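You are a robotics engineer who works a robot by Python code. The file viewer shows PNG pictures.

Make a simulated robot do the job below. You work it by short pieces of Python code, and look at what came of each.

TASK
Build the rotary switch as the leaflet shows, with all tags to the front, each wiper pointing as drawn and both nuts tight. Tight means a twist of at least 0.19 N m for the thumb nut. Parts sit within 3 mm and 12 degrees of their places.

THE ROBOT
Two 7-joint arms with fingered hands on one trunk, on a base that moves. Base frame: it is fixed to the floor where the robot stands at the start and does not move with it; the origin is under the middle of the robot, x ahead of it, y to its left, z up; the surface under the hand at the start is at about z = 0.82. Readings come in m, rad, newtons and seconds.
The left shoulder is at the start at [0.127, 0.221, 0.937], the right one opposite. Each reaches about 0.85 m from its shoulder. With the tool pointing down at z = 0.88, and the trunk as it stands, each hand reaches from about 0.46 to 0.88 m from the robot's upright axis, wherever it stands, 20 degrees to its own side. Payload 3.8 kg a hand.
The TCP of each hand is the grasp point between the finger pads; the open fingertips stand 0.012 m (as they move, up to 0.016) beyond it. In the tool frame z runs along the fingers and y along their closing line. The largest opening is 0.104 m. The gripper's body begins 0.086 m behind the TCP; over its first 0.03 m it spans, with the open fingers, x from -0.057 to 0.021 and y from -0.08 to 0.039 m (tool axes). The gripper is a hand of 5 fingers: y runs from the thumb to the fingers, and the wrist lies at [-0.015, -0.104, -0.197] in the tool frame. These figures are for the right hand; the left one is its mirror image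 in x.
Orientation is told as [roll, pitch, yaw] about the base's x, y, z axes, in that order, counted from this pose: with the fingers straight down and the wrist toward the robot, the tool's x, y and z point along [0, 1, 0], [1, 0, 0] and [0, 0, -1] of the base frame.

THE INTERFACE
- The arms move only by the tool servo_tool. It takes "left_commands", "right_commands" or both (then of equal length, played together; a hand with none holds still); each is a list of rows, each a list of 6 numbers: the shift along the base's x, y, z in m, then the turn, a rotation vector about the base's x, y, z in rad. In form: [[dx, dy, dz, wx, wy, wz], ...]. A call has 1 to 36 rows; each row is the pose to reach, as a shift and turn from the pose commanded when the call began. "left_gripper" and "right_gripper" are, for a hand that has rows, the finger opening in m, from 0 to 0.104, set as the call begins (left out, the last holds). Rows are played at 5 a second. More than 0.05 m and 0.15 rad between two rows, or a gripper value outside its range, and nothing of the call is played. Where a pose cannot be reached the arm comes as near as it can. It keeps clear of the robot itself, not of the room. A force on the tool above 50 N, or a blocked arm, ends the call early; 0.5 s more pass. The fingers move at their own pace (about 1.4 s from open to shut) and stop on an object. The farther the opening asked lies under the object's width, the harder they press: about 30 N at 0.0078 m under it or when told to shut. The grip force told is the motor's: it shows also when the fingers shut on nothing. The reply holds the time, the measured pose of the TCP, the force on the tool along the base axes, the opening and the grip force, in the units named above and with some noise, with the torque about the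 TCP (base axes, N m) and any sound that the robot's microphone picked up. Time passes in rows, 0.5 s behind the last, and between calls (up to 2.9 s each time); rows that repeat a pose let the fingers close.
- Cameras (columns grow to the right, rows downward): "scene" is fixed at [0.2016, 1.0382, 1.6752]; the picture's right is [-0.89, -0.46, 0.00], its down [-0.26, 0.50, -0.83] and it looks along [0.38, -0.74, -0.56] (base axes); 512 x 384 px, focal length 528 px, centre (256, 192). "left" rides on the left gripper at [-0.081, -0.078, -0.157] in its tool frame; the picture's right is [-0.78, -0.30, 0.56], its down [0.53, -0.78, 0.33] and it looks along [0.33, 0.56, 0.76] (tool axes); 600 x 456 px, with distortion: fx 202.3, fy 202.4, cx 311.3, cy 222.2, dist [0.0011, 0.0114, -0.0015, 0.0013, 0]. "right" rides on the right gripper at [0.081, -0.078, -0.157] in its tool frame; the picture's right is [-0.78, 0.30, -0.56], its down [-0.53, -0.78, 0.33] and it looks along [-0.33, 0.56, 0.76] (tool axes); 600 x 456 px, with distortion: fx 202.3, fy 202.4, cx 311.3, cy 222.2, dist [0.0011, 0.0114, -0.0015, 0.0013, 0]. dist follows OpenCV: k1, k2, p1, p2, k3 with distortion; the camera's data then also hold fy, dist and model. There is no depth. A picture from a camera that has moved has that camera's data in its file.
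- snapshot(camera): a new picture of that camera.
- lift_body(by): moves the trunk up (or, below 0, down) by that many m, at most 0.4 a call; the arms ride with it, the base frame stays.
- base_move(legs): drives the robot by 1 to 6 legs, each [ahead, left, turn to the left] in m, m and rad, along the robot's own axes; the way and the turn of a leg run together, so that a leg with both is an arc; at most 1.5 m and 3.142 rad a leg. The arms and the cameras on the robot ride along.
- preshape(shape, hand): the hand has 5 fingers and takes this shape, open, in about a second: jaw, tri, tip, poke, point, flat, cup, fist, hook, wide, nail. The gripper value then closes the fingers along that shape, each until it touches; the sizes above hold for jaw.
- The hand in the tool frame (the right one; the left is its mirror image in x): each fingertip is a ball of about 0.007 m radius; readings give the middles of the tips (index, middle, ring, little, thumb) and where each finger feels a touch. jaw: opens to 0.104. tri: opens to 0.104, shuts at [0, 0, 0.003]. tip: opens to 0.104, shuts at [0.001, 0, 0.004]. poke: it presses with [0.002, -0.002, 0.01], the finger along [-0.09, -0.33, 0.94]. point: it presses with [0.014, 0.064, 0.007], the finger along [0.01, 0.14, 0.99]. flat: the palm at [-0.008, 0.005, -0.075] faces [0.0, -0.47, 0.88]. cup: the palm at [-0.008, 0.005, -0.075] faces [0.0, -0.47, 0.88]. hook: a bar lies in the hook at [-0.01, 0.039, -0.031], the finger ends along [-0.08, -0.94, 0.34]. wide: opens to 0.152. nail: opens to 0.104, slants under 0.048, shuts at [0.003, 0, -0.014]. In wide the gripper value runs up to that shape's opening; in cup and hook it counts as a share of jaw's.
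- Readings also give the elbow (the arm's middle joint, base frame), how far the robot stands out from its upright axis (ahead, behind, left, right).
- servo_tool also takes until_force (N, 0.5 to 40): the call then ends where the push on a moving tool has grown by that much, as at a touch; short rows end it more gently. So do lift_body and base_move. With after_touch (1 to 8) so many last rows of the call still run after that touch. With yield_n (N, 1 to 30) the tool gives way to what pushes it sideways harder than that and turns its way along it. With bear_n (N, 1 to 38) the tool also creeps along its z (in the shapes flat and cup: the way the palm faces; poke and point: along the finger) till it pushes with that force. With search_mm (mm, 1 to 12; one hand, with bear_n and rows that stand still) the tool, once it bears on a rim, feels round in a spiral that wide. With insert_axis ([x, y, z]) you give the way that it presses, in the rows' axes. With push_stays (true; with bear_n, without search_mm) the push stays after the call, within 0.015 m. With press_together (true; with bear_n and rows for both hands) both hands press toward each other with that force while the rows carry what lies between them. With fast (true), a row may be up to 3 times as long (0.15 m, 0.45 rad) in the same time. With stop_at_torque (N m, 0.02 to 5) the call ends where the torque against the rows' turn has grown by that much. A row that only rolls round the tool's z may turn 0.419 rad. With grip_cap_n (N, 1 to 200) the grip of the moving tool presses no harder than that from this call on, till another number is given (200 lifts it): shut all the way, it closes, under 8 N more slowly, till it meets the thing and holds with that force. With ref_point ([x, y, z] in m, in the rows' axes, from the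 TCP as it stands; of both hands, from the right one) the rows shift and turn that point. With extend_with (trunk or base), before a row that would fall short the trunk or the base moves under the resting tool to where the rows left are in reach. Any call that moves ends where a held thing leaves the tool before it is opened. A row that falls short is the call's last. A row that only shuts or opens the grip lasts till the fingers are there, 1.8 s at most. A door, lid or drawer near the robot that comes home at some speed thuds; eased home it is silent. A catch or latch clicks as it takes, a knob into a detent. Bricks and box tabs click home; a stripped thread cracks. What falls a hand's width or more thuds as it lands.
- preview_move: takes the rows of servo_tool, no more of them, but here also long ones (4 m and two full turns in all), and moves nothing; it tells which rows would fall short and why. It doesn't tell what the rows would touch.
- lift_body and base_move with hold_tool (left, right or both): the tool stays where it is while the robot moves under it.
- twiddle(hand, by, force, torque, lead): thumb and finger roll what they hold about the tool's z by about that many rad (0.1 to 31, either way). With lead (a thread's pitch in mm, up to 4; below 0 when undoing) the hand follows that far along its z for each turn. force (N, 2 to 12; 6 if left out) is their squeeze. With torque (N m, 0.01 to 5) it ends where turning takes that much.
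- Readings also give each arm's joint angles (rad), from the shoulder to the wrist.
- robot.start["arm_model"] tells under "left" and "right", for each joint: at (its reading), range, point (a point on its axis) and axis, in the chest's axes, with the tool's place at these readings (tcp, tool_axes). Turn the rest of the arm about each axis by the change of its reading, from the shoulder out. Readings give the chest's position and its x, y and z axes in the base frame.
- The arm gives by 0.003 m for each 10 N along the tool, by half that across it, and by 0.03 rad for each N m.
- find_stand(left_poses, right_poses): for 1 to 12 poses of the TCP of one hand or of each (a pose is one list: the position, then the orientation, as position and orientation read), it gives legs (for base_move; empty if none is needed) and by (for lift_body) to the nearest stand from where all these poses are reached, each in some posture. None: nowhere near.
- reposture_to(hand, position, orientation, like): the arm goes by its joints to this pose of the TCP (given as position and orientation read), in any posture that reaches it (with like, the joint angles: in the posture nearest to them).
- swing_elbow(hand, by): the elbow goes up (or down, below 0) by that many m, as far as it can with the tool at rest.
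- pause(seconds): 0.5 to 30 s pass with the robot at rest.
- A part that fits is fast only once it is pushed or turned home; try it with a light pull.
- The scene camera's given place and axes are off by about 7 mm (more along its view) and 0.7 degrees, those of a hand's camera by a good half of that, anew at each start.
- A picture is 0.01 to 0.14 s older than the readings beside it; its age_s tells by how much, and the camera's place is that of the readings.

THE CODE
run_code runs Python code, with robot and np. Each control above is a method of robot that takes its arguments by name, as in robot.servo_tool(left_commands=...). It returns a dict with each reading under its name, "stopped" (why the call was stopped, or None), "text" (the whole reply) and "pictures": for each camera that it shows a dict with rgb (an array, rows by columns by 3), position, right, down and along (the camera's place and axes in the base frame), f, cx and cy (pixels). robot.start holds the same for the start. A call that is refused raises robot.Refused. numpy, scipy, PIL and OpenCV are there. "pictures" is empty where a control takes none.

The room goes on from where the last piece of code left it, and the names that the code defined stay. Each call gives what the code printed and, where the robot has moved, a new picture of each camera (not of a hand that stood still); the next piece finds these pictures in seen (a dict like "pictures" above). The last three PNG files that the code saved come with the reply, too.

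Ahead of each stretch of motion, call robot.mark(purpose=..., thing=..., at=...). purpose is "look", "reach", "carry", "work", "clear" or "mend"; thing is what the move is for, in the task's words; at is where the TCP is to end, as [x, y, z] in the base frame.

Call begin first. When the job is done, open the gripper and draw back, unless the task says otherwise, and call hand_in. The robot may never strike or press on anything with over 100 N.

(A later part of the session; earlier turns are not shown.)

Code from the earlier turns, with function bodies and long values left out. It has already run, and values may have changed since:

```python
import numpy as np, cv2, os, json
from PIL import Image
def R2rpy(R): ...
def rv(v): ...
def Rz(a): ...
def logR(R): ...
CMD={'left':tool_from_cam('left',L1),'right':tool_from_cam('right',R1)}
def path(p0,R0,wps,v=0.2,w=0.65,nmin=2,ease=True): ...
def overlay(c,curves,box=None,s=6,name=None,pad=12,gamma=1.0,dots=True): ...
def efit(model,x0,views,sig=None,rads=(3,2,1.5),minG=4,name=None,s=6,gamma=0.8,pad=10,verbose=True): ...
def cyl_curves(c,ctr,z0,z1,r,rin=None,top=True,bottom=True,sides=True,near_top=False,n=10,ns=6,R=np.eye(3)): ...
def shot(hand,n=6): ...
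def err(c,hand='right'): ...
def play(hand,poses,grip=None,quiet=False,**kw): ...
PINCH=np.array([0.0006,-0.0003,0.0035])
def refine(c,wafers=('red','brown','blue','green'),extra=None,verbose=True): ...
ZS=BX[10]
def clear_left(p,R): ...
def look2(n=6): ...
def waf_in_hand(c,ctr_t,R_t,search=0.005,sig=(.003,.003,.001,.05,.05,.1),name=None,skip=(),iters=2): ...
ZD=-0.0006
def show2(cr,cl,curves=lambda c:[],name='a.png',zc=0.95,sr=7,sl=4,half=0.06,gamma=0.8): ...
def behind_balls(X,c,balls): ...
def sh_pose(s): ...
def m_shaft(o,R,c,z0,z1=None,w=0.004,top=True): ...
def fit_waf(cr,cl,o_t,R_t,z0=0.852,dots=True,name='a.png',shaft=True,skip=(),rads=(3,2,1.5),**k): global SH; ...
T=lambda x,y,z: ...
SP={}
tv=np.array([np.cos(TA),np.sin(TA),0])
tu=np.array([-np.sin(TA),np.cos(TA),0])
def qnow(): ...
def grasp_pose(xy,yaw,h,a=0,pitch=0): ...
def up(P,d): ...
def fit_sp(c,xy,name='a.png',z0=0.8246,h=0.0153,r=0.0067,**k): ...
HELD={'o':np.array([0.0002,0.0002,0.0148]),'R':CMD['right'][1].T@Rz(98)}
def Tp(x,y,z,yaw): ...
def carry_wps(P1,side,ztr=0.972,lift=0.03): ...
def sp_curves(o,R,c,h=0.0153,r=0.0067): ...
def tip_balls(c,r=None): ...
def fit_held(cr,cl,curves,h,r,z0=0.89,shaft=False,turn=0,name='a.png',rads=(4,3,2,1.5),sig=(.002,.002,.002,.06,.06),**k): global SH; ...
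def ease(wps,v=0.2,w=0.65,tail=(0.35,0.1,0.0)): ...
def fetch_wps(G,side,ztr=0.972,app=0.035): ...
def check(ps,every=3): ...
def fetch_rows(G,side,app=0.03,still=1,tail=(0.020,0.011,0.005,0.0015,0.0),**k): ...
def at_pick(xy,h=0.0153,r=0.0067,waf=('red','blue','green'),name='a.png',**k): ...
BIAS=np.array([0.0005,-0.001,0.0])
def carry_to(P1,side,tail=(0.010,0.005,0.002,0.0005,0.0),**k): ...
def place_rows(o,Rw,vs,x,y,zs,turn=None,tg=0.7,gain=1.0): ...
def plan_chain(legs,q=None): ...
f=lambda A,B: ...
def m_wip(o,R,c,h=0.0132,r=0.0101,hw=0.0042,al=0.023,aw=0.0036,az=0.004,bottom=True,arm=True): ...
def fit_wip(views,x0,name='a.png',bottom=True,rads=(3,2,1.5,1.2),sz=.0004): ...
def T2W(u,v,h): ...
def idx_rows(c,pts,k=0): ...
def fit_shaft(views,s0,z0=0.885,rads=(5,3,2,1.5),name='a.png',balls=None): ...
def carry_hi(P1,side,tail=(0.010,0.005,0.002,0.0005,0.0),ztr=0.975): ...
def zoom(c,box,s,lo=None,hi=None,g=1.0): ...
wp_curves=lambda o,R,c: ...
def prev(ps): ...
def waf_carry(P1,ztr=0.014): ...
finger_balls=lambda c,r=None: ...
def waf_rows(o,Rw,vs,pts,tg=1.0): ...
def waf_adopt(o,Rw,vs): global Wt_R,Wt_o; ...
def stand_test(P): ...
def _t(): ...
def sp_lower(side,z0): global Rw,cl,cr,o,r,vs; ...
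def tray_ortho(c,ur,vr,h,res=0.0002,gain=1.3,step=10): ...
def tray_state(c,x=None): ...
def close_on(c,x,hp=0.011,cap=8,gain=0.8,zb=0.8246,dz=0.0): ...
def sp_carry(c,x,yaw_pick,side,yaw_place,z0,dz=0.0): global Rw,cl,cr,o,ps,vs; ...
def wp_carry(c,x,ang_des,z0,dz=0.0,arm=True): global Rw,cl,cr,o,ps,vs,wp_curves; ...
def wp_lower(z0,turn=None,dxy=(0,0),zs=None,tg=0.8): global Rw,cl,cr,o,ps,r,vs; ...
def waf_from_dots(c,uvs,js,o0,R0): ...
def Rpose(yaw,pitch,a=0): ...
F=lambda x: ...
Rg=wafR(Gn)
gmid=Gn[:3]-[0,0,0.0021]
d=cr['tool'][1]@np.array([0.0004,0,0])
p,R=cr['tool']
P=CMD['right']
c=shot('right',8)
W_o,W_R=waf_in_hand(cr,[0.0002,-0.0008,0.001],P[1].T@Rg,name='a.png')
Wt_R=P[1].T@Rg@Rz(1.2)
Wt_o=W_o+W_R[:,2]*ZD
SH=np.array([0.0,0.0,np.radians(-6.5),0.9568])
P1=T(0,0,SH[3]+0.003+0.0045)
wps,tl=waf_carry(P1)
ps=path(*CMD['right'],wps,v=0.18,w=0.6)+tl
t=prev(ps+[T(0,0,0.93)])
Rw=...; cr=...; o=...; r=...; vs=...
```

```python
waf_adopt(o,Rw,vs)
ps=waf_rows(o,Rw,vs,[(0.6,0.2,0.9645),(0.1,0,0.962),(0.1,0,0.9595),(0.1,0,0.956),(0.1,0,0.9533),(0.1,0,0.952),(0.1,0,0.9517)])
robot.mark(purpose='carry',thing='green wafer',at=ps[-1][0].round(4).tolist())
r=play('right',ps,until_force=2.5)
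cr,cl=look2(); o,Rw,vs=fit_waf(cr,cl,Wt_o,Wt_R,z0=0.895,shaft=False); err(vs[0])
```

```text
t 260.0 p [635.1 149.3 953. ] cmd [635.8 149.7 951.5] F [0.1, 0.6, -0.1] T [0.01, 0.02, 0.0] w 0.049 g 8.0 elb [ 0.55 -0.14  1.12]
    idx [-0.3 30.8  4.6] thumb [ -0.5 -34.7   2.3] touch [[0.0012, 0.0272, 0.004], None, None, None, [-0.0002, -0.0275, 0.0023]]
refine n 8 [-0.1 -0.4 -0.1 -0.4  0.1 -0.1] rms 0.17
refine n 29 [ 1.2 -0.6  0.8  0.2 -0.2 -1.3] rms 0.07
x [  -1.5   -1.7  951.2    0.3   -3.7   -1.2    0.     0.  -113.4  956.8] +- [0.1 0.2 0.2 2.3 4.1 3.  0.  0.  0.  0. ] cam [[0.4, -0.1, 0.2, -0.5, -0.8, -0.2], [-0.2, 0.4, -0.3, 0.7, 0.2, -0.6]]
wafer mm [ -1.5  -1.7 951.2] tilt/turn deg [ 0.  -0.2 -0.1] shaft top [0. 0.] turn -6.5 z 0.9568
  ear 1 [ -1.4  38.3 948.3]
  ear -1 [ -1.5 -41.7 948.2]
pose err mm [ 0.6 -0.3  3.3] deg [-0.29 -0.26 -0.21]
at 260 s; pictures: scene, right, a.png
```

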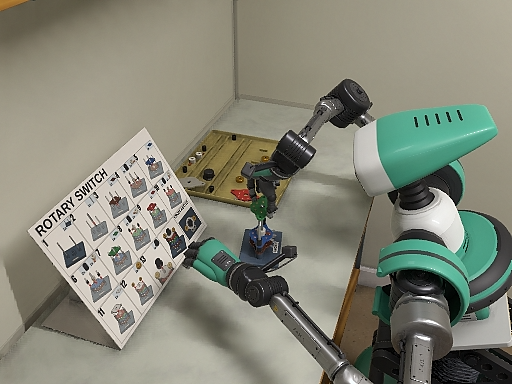

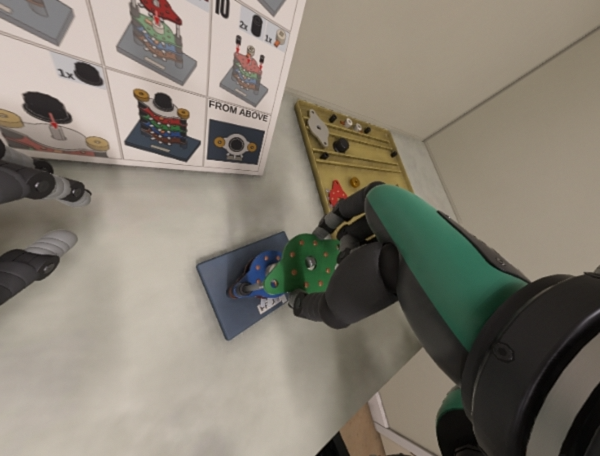

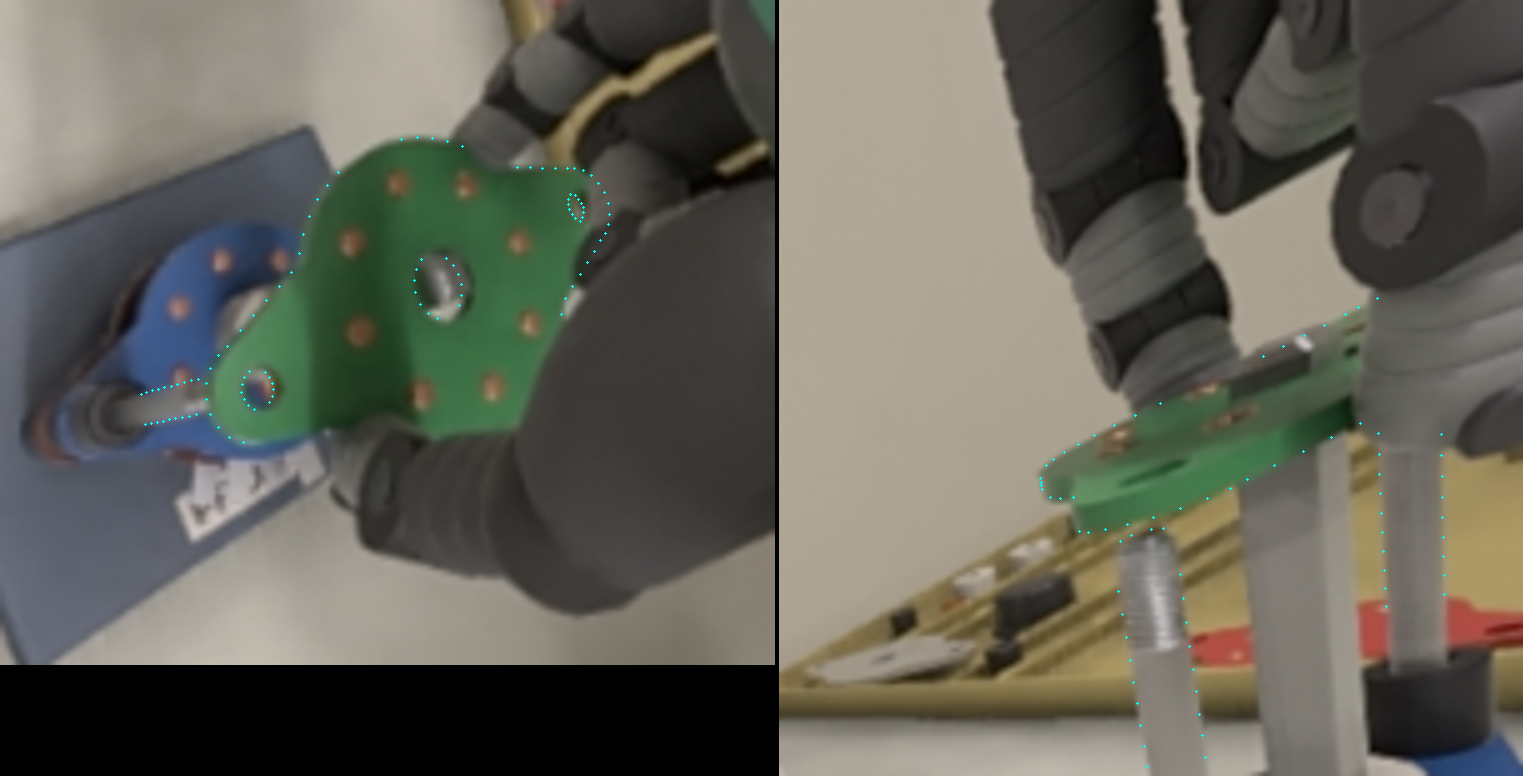

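```python
waf_adopt(o,Rw,vs)
tx,ty=-0.4,-0.45
ps=waf_rows(o,Rw,vs,[(tx,ty,z) for z in (0.951,0.950,0.9488,0.9475,0.946,0.944,0.941,0.937,0.933)])
robot.mark(purpose='carry',thing='green wafer',at=ps[-1][0].round(4).tolist())
r=play('right',ps,until_force=2.0)
cr,cl=look2(); o,Rw,vs=fit_waf(cr,cl,Wt_o,Wt_R,z0=0.895,shaft=False); err(vs[0])
```

```text
t 262.3 p [636.5 151.3 933.5] cmd [636.4 151.2 933.3] F [-0.4, 0.1, 0.0] T [-0.03, 0.02, 0.0] w 0.049 g 8.3 elb [ 0.55 -0.14  1.11]
    idx [-0.3 30.8  4.6] thumb [ -0.1 -34.1   3.5] touch [[0.0001, 0.0267, 0.0036], None, None, None, [-0.0006, -0.0284, 0.0031]]
refine n 7 [ 0.2 -0.2 -1.1  0.3  0.6 -0.6] rms 0.11
refine n 29 [ 1.  -0.6  1.2  0.3 -0.5 -1.3] rms 0.07
x [  -0.2    1.2  932.2   23.6  -13.6   13.5    0.     0.  -113.4  956.8] +- [0.1 0.2 0.2 3.5 5.6 2.7 0.  0.  0.  0. ] cam [[0.4, 0.2, -0.6, 0.1, -0.5, -0.1], [0.1, 0.1, 0.6, 0.0, -0.2, -0.0]]
wafer mm [ -0.2   1.2 932.2] tilt/turn deg [ 1.4 -0.8  0.8] shaft top [0. 0.] turn -6.5 z 0.9568
  ear 1 [ -0.7  41.2 930.1]
  ear -1 [  0.4 -38.8 928.3]
pose err mm [0.7 1.  0.9] deg [-0.39  0.08 -0.23]
at 262 s; pictures: scene, right, a.png
```

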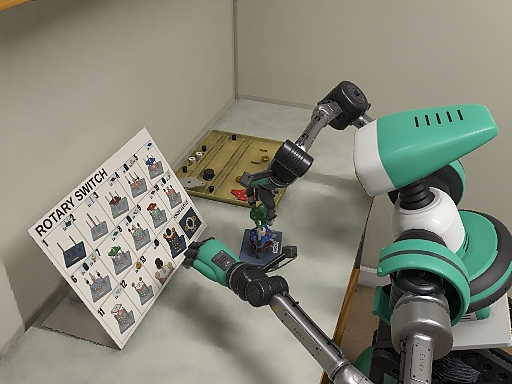

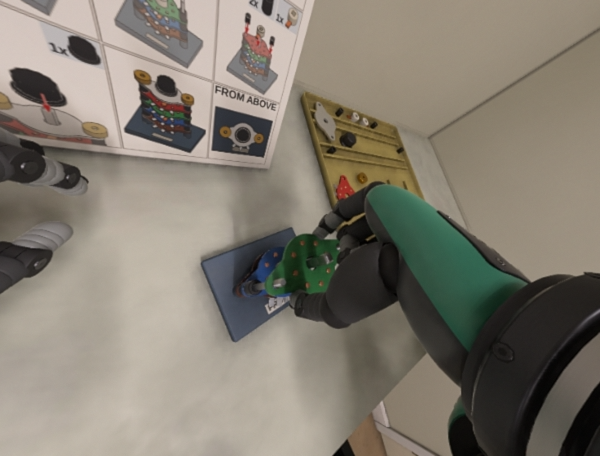

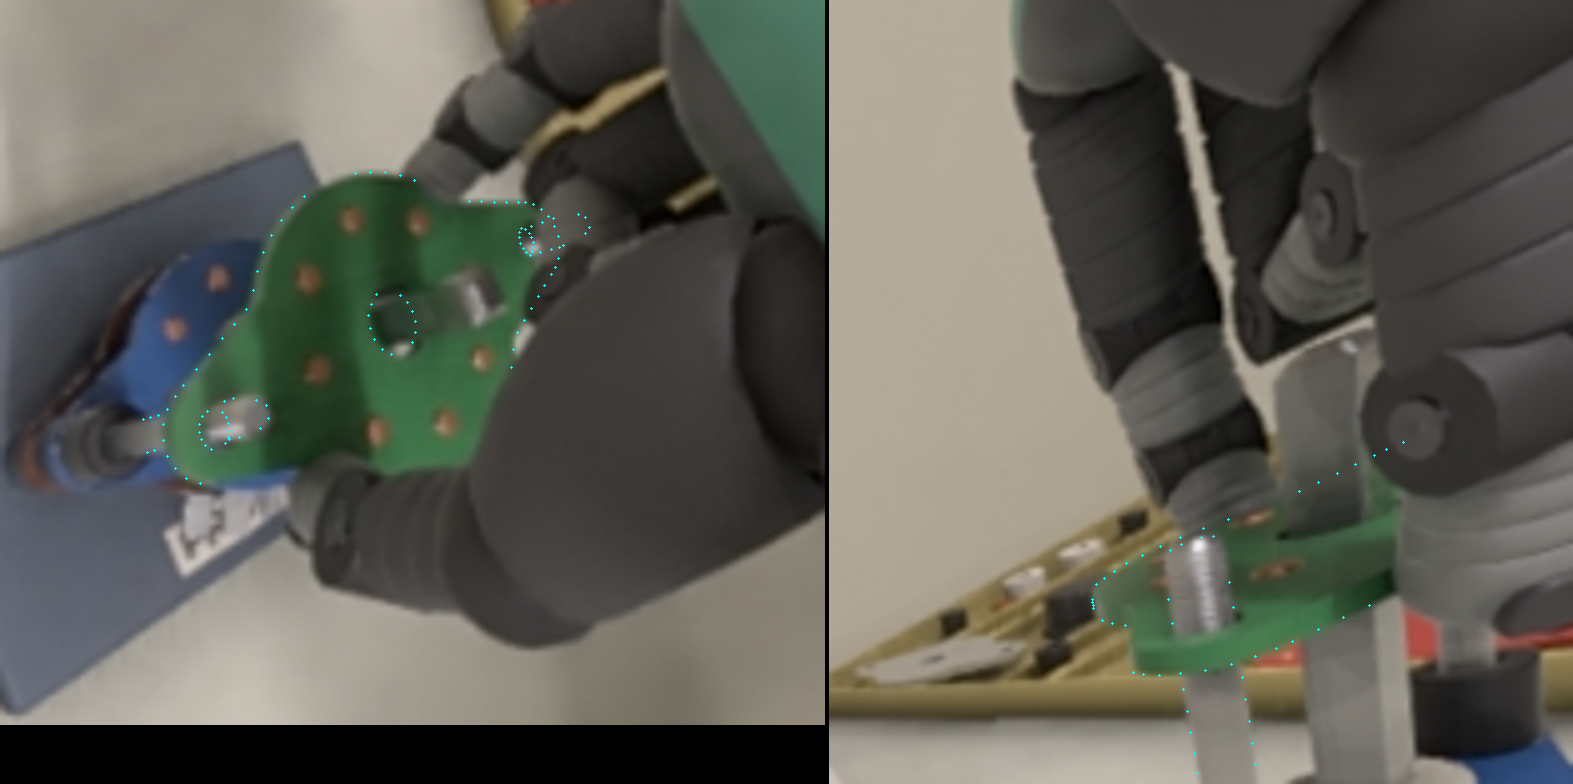

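```python
P=CMD['right']; robot.mark(purpose='clear',thing='green wafer',at=up(P,0.044)[0].round(4).tolist())
r=play('right',[P,up(P,0.006),up(P,0.024),up(P,0.044)],grip=0.062)
cr,cl=look2(); show2(cr,cl,zc=0.90,name='b.png')
G=grasp_pose(SP['f'],9,0.0155,pitch=-2); H=up(G,0.012)
ps=fetch_rows(H,0,still=0,app=0.022,tail=(0.012,0.005,0.0015,0.0)); check(ps)
```

```text
t 264.4 p [638.3 150.9 979.4] cmd [636.4 151.2 977.3] F [-0.3, -0.2, 0.3] T [-0.04, -0.02, 0.03] w 0.0638 g 0.0 elb [ 0.54 -0.13  1.12]
    idx [ 0.2 37.5  4.4] thumb [  0.  -39.3   4.2] touch None
refine n 9 [ 0.9  0.7  0.  -0.4 -0.3  0.8] rms 0.11
refine n 29 [ 1.  -0.6  1.1  0.3 -0.4 -1.3] rms 0.06
rows 21 min clear 0.084 min margin 0.00 max err 0.0001 end q [ 2.31  1.02 -1.66  1.12  1.55 -1.11  0.14] elbow [ 0.54 -0.4   0.98]
every row is in reach
at 264 s; pictures: scene, right, b.png
```

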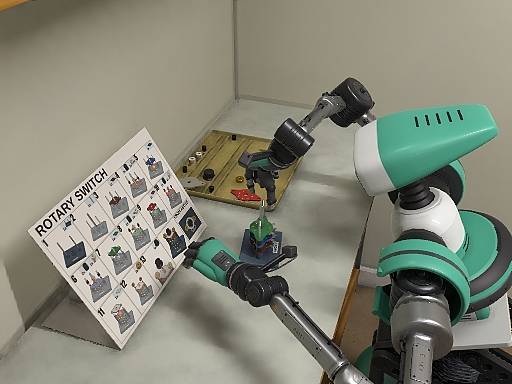

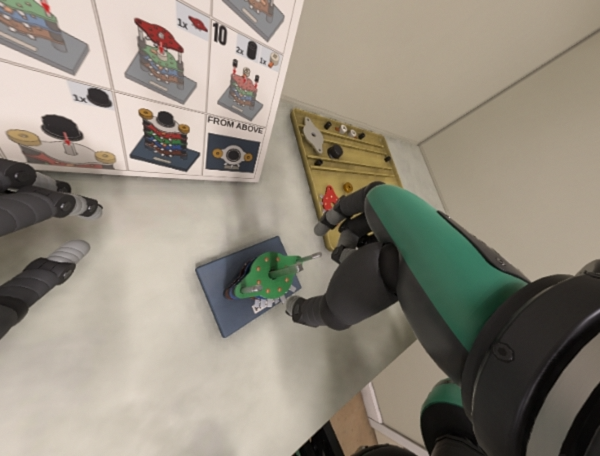

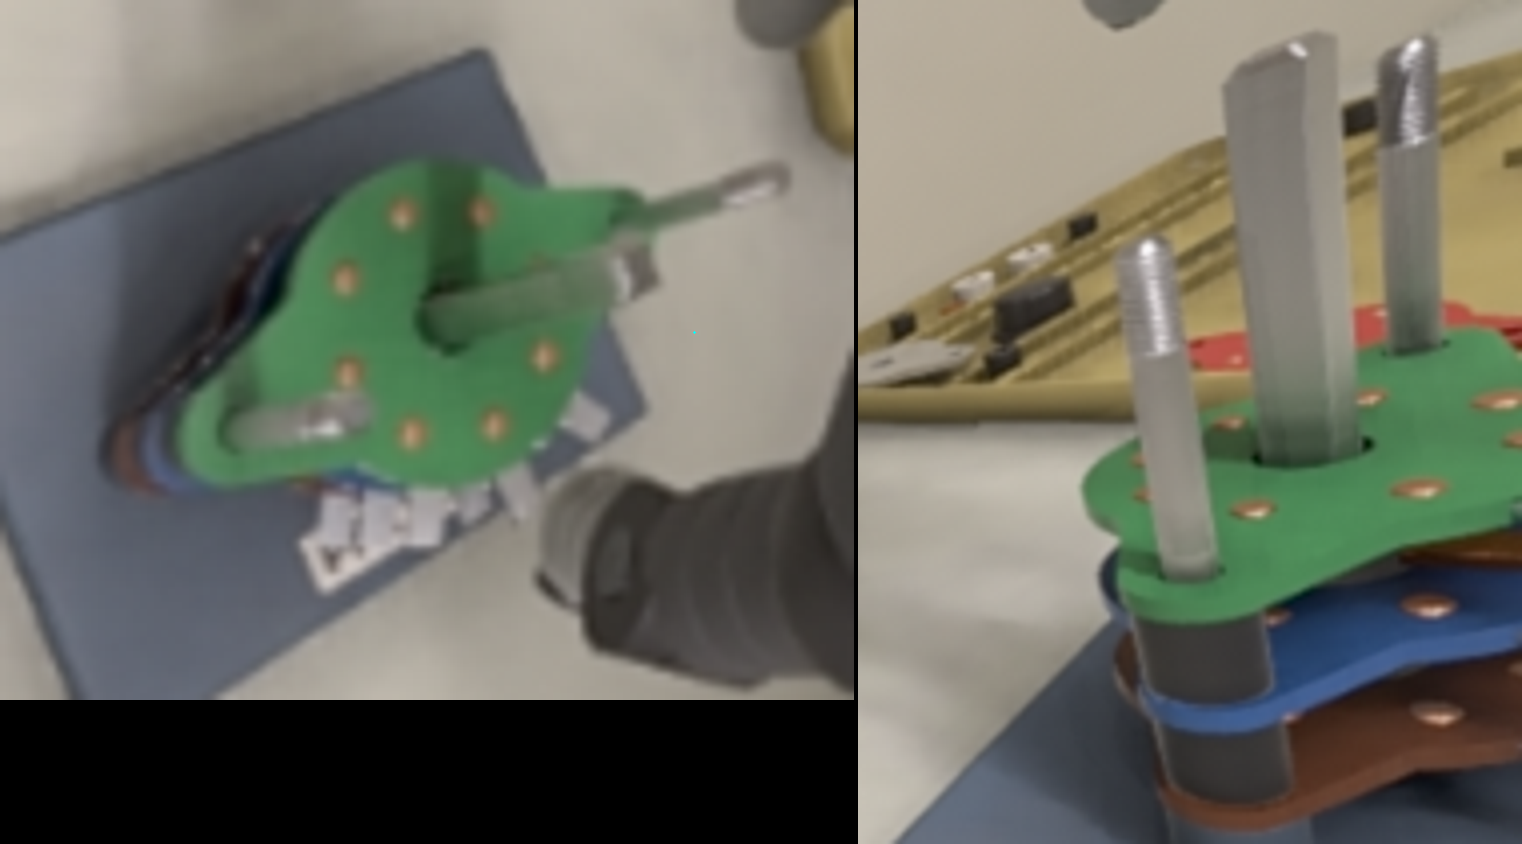

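```python
robot.mark(purpose='reach',thing='spacer',at=G[0].round(4).tolist())
r=play('right',ps,grip=0.018)
c=shot('right',8); cr=refine(c,('red',)); err(cr); x=fit_sp(cr,SP['f']); tray_state(cr,x)
```

```text
t 269.0 p [ 961.7 -304.1  857.1] cmd [ 963.  -302.6  856. ] F [-0.2, -1.3, 0.4] T [0.0, -0.03, 0.03] w 0.0158 g 0.2 elb [ 0.54 -0.4   0.97]
    idx [ 0.3 15.5  4. ] thumb [  0.4 -17.5   2.7] touch None
refine: no landmarks
pose err mm [-0.4 -1.1  2. ] deg [-0.14 -0.02 -0.27]
[ 964.  -303.2  824.6   15.3    6.6] +- [0.1 0.1 0.  0.  0.1] rms 0.18
idx [-117.7  258.1] h 30.2; thumb [-118.1  225.1] h 30.3; part [-117.9  243.9]
at 269 s; pictures: scene, right, a.png
```

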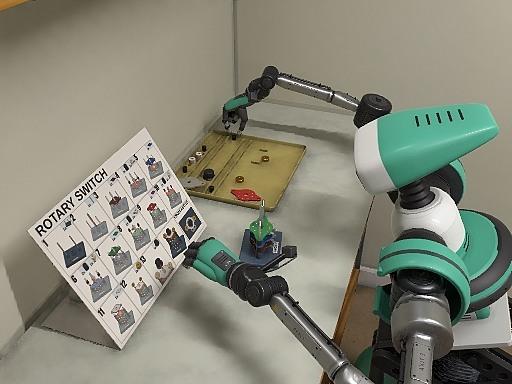

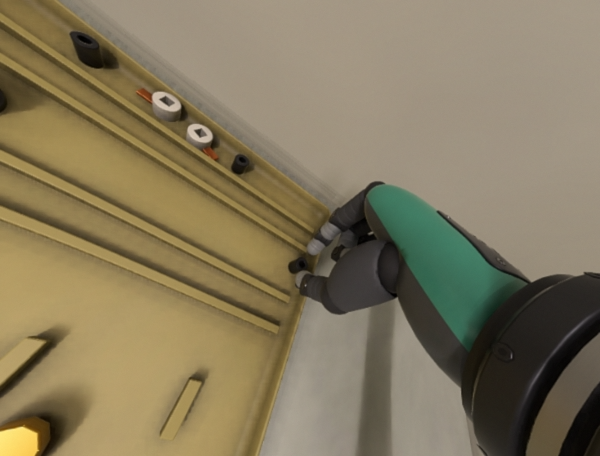

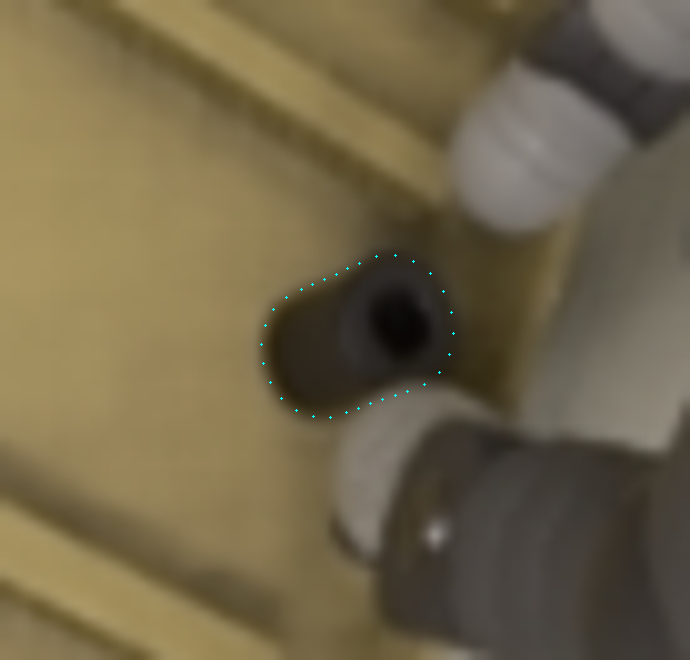

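```python
p,R=CMD['right']; d=tu*0.001+tv*0.0008
r=play('right',[(p+d*k+[0,0,-z],R) for k,z in ((0.7,0.004),(1,0.008),(1,0.0105),(1,0.0125),(1,0.014))],until_force=1.8)
c=shot('right',8); err(c); x=fit_sp(c,SP['f']); tray_state(c,x)
```

```text
t 270.8 p [ 964.3 -301.1  844.5] cmd [ 963.7 -301.5  844.5] F [-0.8, -0.5, 1.1] T [0.0, -0.05, -0.01] w 0.0159 g 0.1 elb [ 0.54 -0.4   0.97]
    idx [ 0.3 15.5  4. ] thumb [  0.4 -17.5   2.7] touch [[0.003, 0.0187, 0.0134], None, None, None, None]
    >> stopped in row 5 (right hand): the force on the tool changed by as much as was asked; the commanded pose now lies on the row's line, as far along as the tool got
pose err mm [1.1 0.4 0.5] deg [-0.09 -0.13 -0.25]
[ 963.3 -302.9  824.6   15.3    6.8] +- [0.2 0.1 0.  0.  0.1] rms 0.14
idx [-115.4  260.6] h 17.2; thumb [-115.7  227.5] h 17.3; part [-117.5  243.3]
at 271 s; pictures: scene, right, a.png
```

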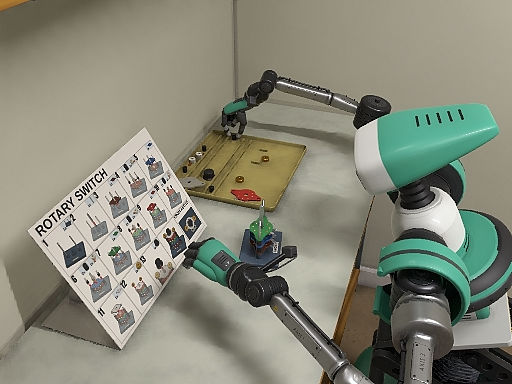

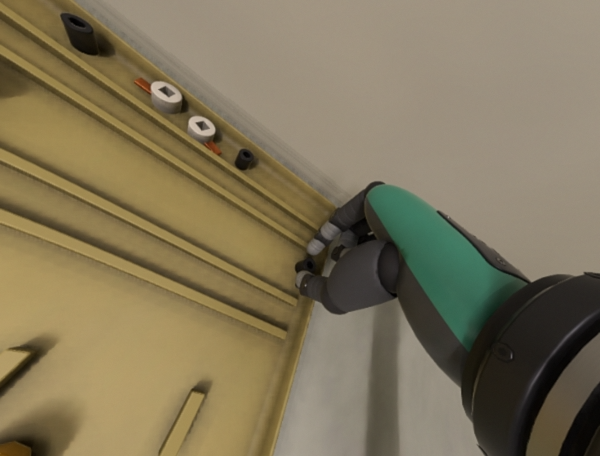

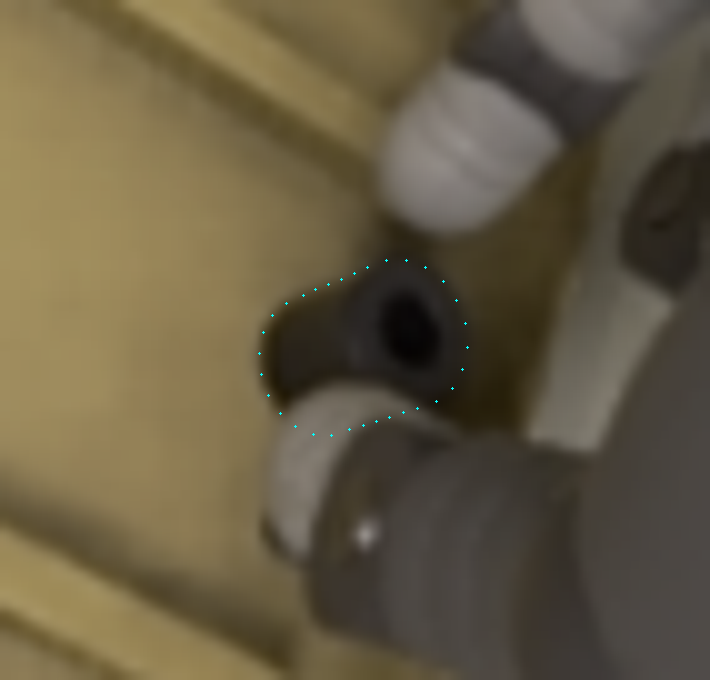

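```python
p,R=CMD['right']; it=p+R@np.array([0.0003,0.0155,0.004]); Q=rv(R[:,0]*[1,1,0]*np.radians(-5)); 
th=lambda P:(P[0]+P[1]@np.array([0.0004,-0.0175,0.0027]))[2]
P=(it+Q@(p-it)-tu*0.0016-tv*0.0015+[0,0,0.0001],Q@R); print(th(P)-th((p,R)))
assert th(P)<th((p,R))
r=play('right',[((p+P[0])/2,rv(0.5*logR(Q))@R),P])
c=shot('right',8); x=fit_sp(c,x); tray_state(c,x)
r=play('right',[(P[0]-[0,0,0.0008],P[1])],grip=0.004,grip_cap_n=5)
c=shot('right',8); tray_state(c); zoom(c,(270,225,345,300),13,g=0.7).save('b.png')
```

```text
-0.0027789030191783803
t 271.5 p [ 963.4 -302.7  842.2] cmd [ 962.2 -303.4  843.2] F [0.6, -0.3, -0.2] T [0.0, 0.03, 0.0] w 0.0158 g 0.0 elb [ 0.52 -0.41  0.96]
    idx [ 0.3 15.5  4. ] thumb [  0.4 -17.5   2.7] touch None
[ 963.7 -301.2  824.6   15.3    6.5] +- [0.2 0.2 0.  0.  0.1] rms 0.15
idx [-115.   258.4] h 17.8; thumb [-115.4  225.5] h 15.2; part [-115.8  243.9]
t 272.6 p [ 962.2 -303.1  842.6] cmd [ 962.2 -303.4  842.4] F [-0.3, 0.4, 1.0] T [0.0, 0.01, 0.02] w 0.0073 g 4.9 elb [ 0.52 -0.41  0.96]
    idx [ 0.7 10.9  4. ] thumb [  0.8 -12.1   2.7] touch [[0.0007, 0.0056, 0.0048], None, None, None, [-0.0011, -0.0072, 0.0042]]
idx [-116.   253.5] h 16.2; thumb [-116.2  230.5] h 14.7; part
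at 273 s; pictures: scene, right, a.png, b.png
```

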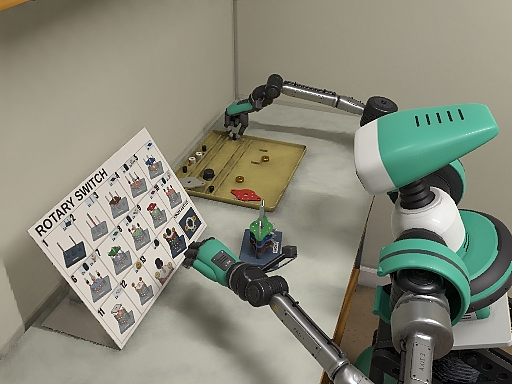

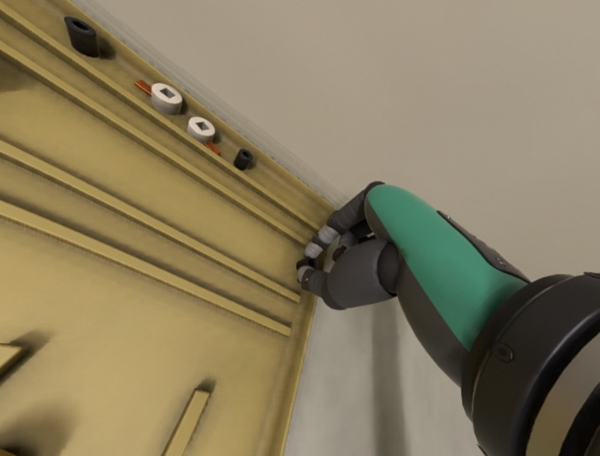

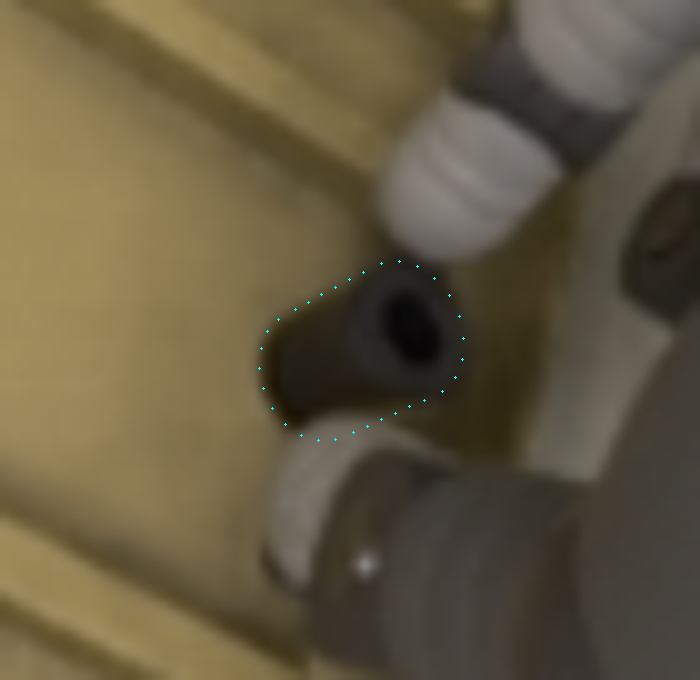

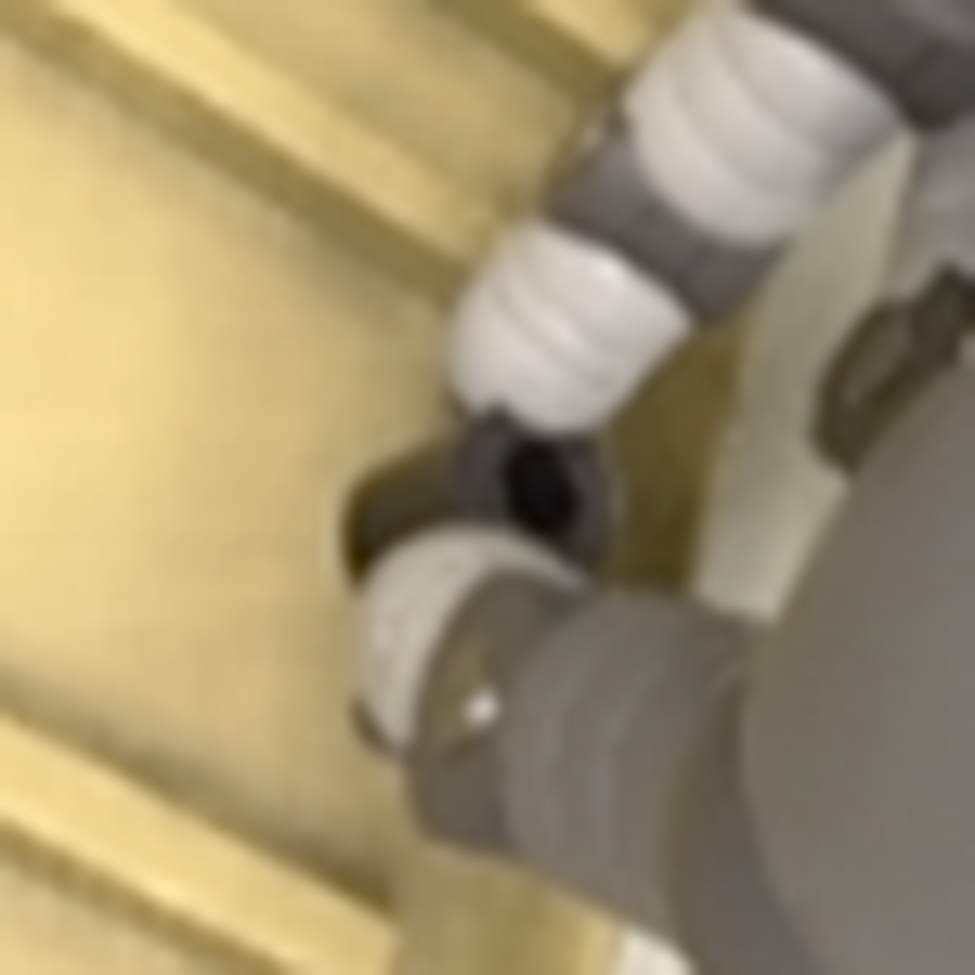

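```python
import inspect
c=shot('right',6); Image.fromarray(np.clip(c['f32'],0,255).astype(np.uint8)).resize((1200,912),Image.BICUBIC).save('a.png')
s=robot.snapshot(camera='scene'); s=s['pictures']['scene'] if 'pictures' in s else s
Image.fromarray(s['rgb']).resize((1536,1152),Image.BICUBIC).save('b.png')
print(PINCH)
```

```text
[ 0.0006 -0.0003  0.0035]
at 273 s; pictures: a.png, b.png
```

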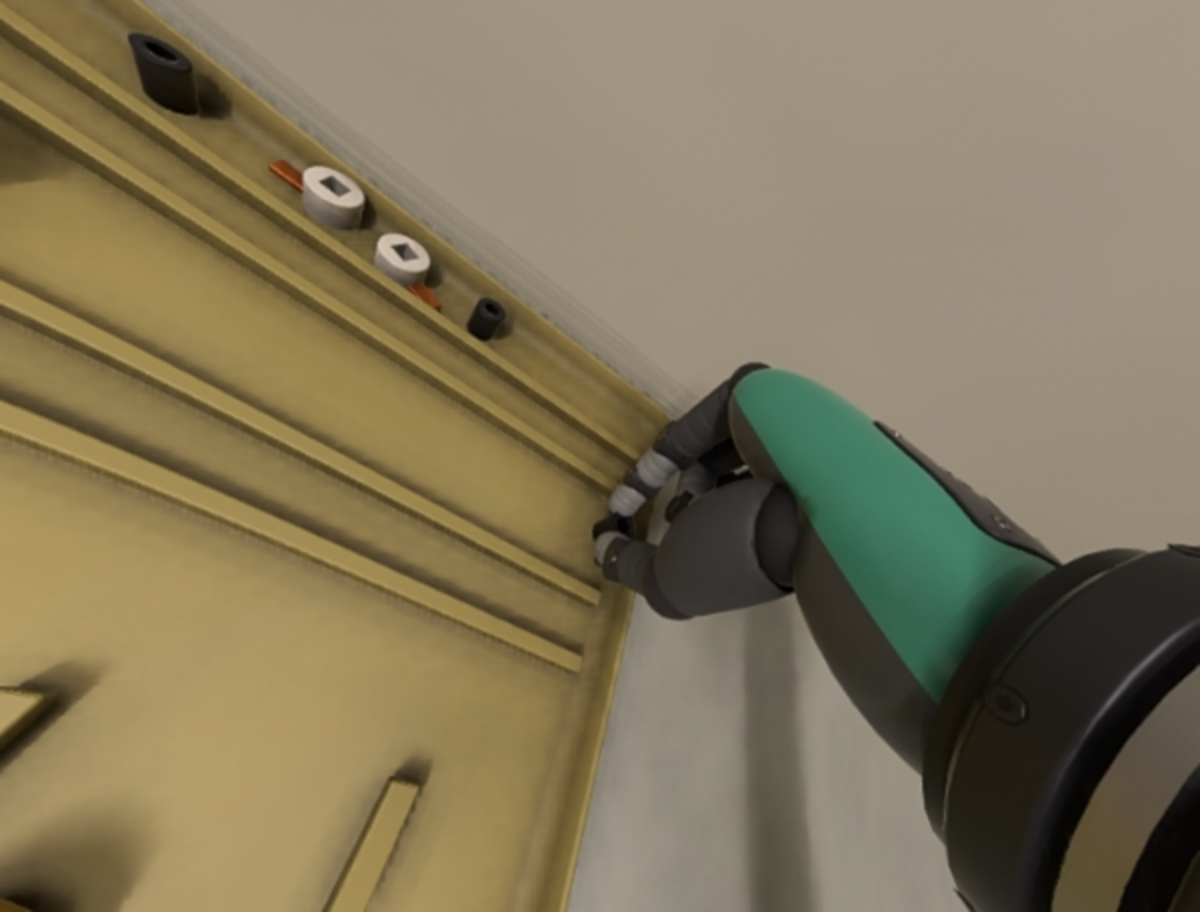

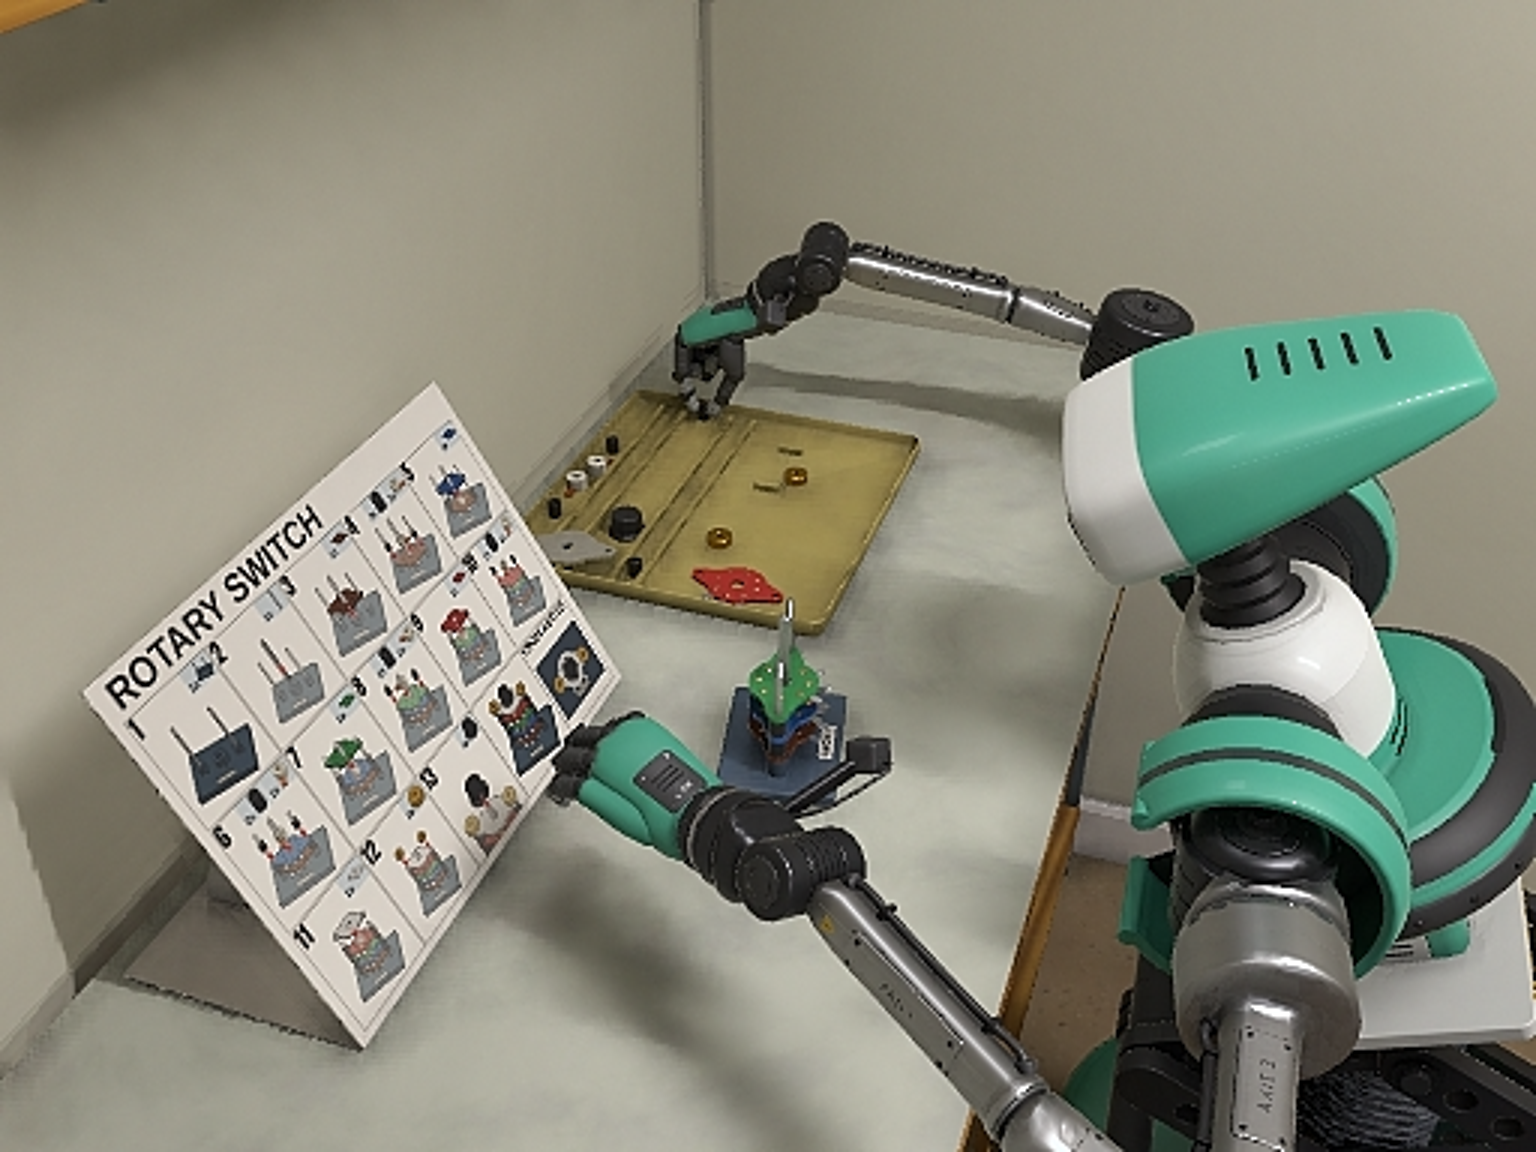

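```python
p,R=CMD['right']
HELD['o']=np.array([0.0005,-0.0007,0.0035])+R.T@np.array([0,0,-0.015]); HELD['R']=R.T@Rz(9)
P1=Tp(0,40,ZS+0.004,50)
robot.mark(purpose='carry',thing='spacer',at=P1[0].round(4).tolist())
P=CMD['right']
r=play('right',[up(P,d) for d in (0.0015,0.005,0.011,0.018,0.024)])
c=shot('right',6); p,R=c['tool']
overlay(c,sp_curves(p+R@HELD['o'],R@HELD['R'],c),s=12,pad=25,gamma=0.7,name='a.png')
```

```text
t 274.0 p [ 962.  -304.   864.4] cmd [ 962.2 -303.4  866.4] F [0.5, 0.4, -0.9] T [-0.02, -0.04, 0.0] w 0.0059 g 5.3 elb [ 0.53 -0.41  0.97]
    idx [ 0.8 11.5  5. ] thumb [  0.8 -12.1   2.7] touch [[0.0005, 0.0066, 0.0041], None, None, None, [-0.0013, -0.0068, 0.0042]]
at 274 s; pictures: scene, right, a.png
```

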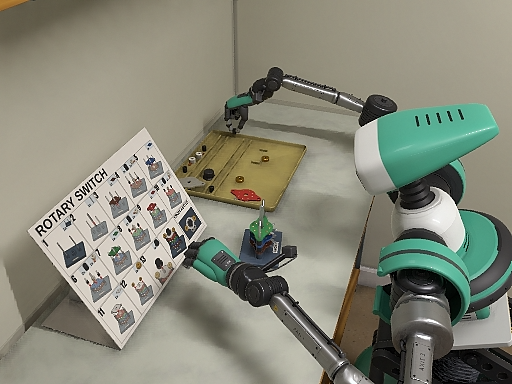

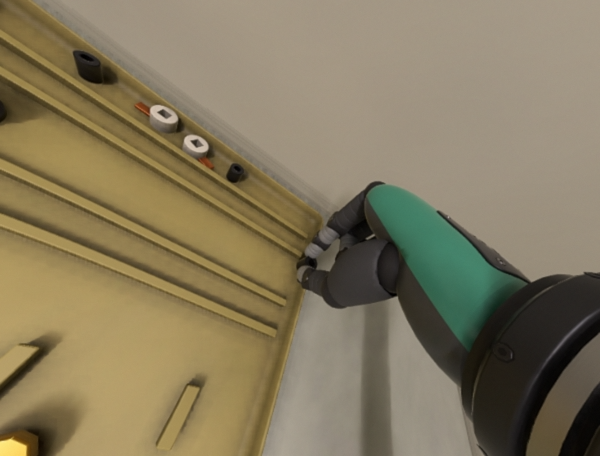

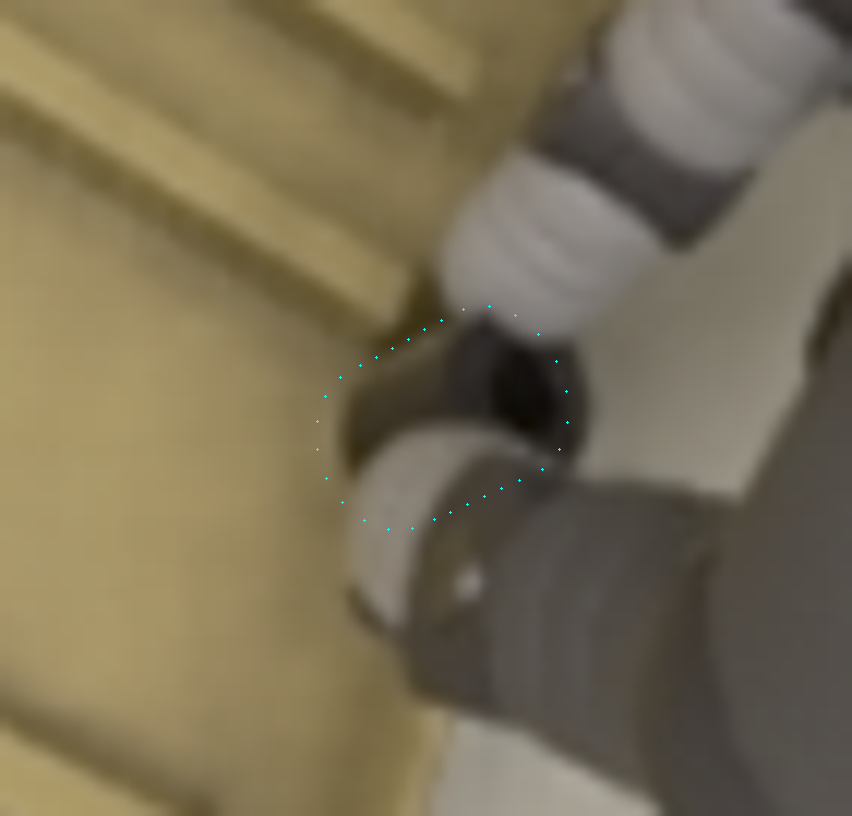

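```python
p,R=c['tool']; o0=p+R@HELD['o']; R0=R@HELD['R']; balls=tip_balls(c)
def mdl(x,c):
    o=o0+x[:3]; Rr=rv([x[3],x[4],0])@R0
    return cyl_curves(c,o,0,0.0153,0.0067,R=Rr,rin=0.0035)
def mdl2(x,c):
    cv0=mdl(np.array([-0.0,0,0.001,0,0]),c); out=[]
    for q0,q in zip(cv0,mdl(x,c)):
        h=behind_balls(q0,c,[(b,rr) for b,rr in balls if np.linalg.norm(b-c['position'])<np.linalg.norm(o0+[0,0,.012]-c['position'])+0.003])
        if (~h).sum()>=2: out.append(q[~h])
    return out
x=efit(mdl2,[0,0,0.001,0,0],[c],[.001,.001,.002,.05,.05],rads=(3,2,1.5),name='a.png',s=12,pad=25,gamma=0.6,minG=2.5)
HELD['o']=R.T@(o0+x[:3]-p); HELD['R']=R.T@rv([x[3],x[4],0])@R0; print(HELD['o'])
P1=Tp(0,40,ZS+0.004,50); print(P1[0],np.degrees(R2rpy(P1[1])))
P1b=(P1[0]-BIAS,P1[1]); wps=carry_wps(P1b,1,lift=0.012)[1:-2]+[up(P1b,0.016)]
ps=path(*CMD['right'],wps,v=0.2,w=0.65)+[up(P1b,d) for d in (0.010,0.005,0.002,0.0005,0.0)]
check(ps); print(min(clear_left(*k) for k in ps))
```

```text
[  0.2  -1.    1.8  -7.3 -36.5] +- [ 0.7  0.4  1.  24.8 29.9] rms 0.22
[-0.0006 -0.0023  0.0166]
[0.6226 0.189  0.9659] [ 0.7331 -4.9976 49.9396]
rows 24 min clear 0.085 min margin 0.40 max err 0.0001 end q [ 2.55  0.38 -1.42  1.83  1.6  -1.26  0.89] elbow [ 0.58 -0.23  1.08]
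every row is in reach
0.067
at 274 s; pictures: scene, a.png
```

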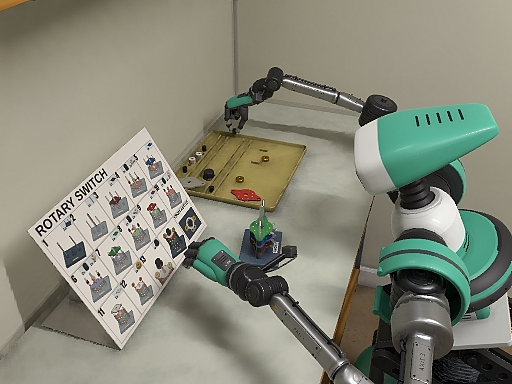

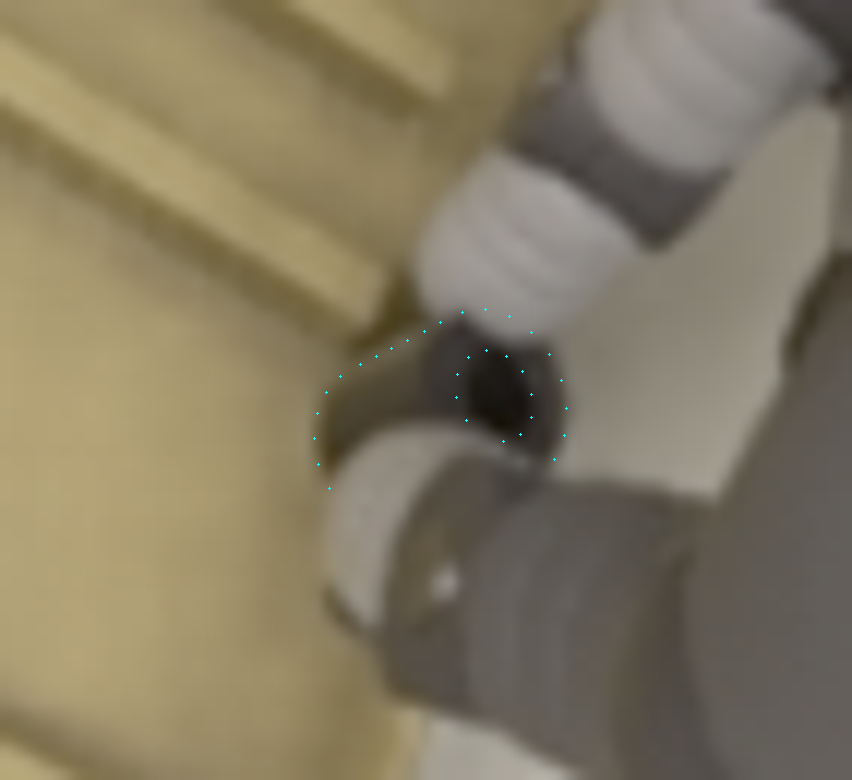

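```python
robot.mark(purpose='carry',thing='spacer',at=P1[0].round(4).tolist())
r=play('right',ps); cr,cl=look2(); o,Rw,vs=fit_held(cr,cl,sp_curves,0.0153,0.0067,z0=0.905)
```

```text
t 278.9 p [623.6 190.6 964.8] cmd [622.1 190.  965.9] F [-0.8, 0.5, 0.4] T [-0.04, 0.03, -0.02] w 0.0061 g 4.9 elb [ 0.58 -0.23  1.08]
    idx [ 0.8 11.5  5. ] thumb [  0.8 -12.8   3.7] touch [[-0.0001, 0.0066, 0.0041], None, None, None, [0.0003, -0.0066, 0.0042]]
refine n 18 [ 0.2 -0.8 -0.2 -0.7 -0.  -0.4] rms 0.09
refine n 29 [ 1.2 -0.6  0.8  0.3 -0.2 -1.3] rms 0.07
part mm [  2.6  40.6 947.9] tilt/turn deg [-0.3  0.8 29.4] 
in tool [-1.3 -1.2 18.8]
pose err mm [ 1.4 -0.1  0.9] deg [ 0.09  0.01 -0.03]
at 279 s; pictures: scene, right, a.png
```

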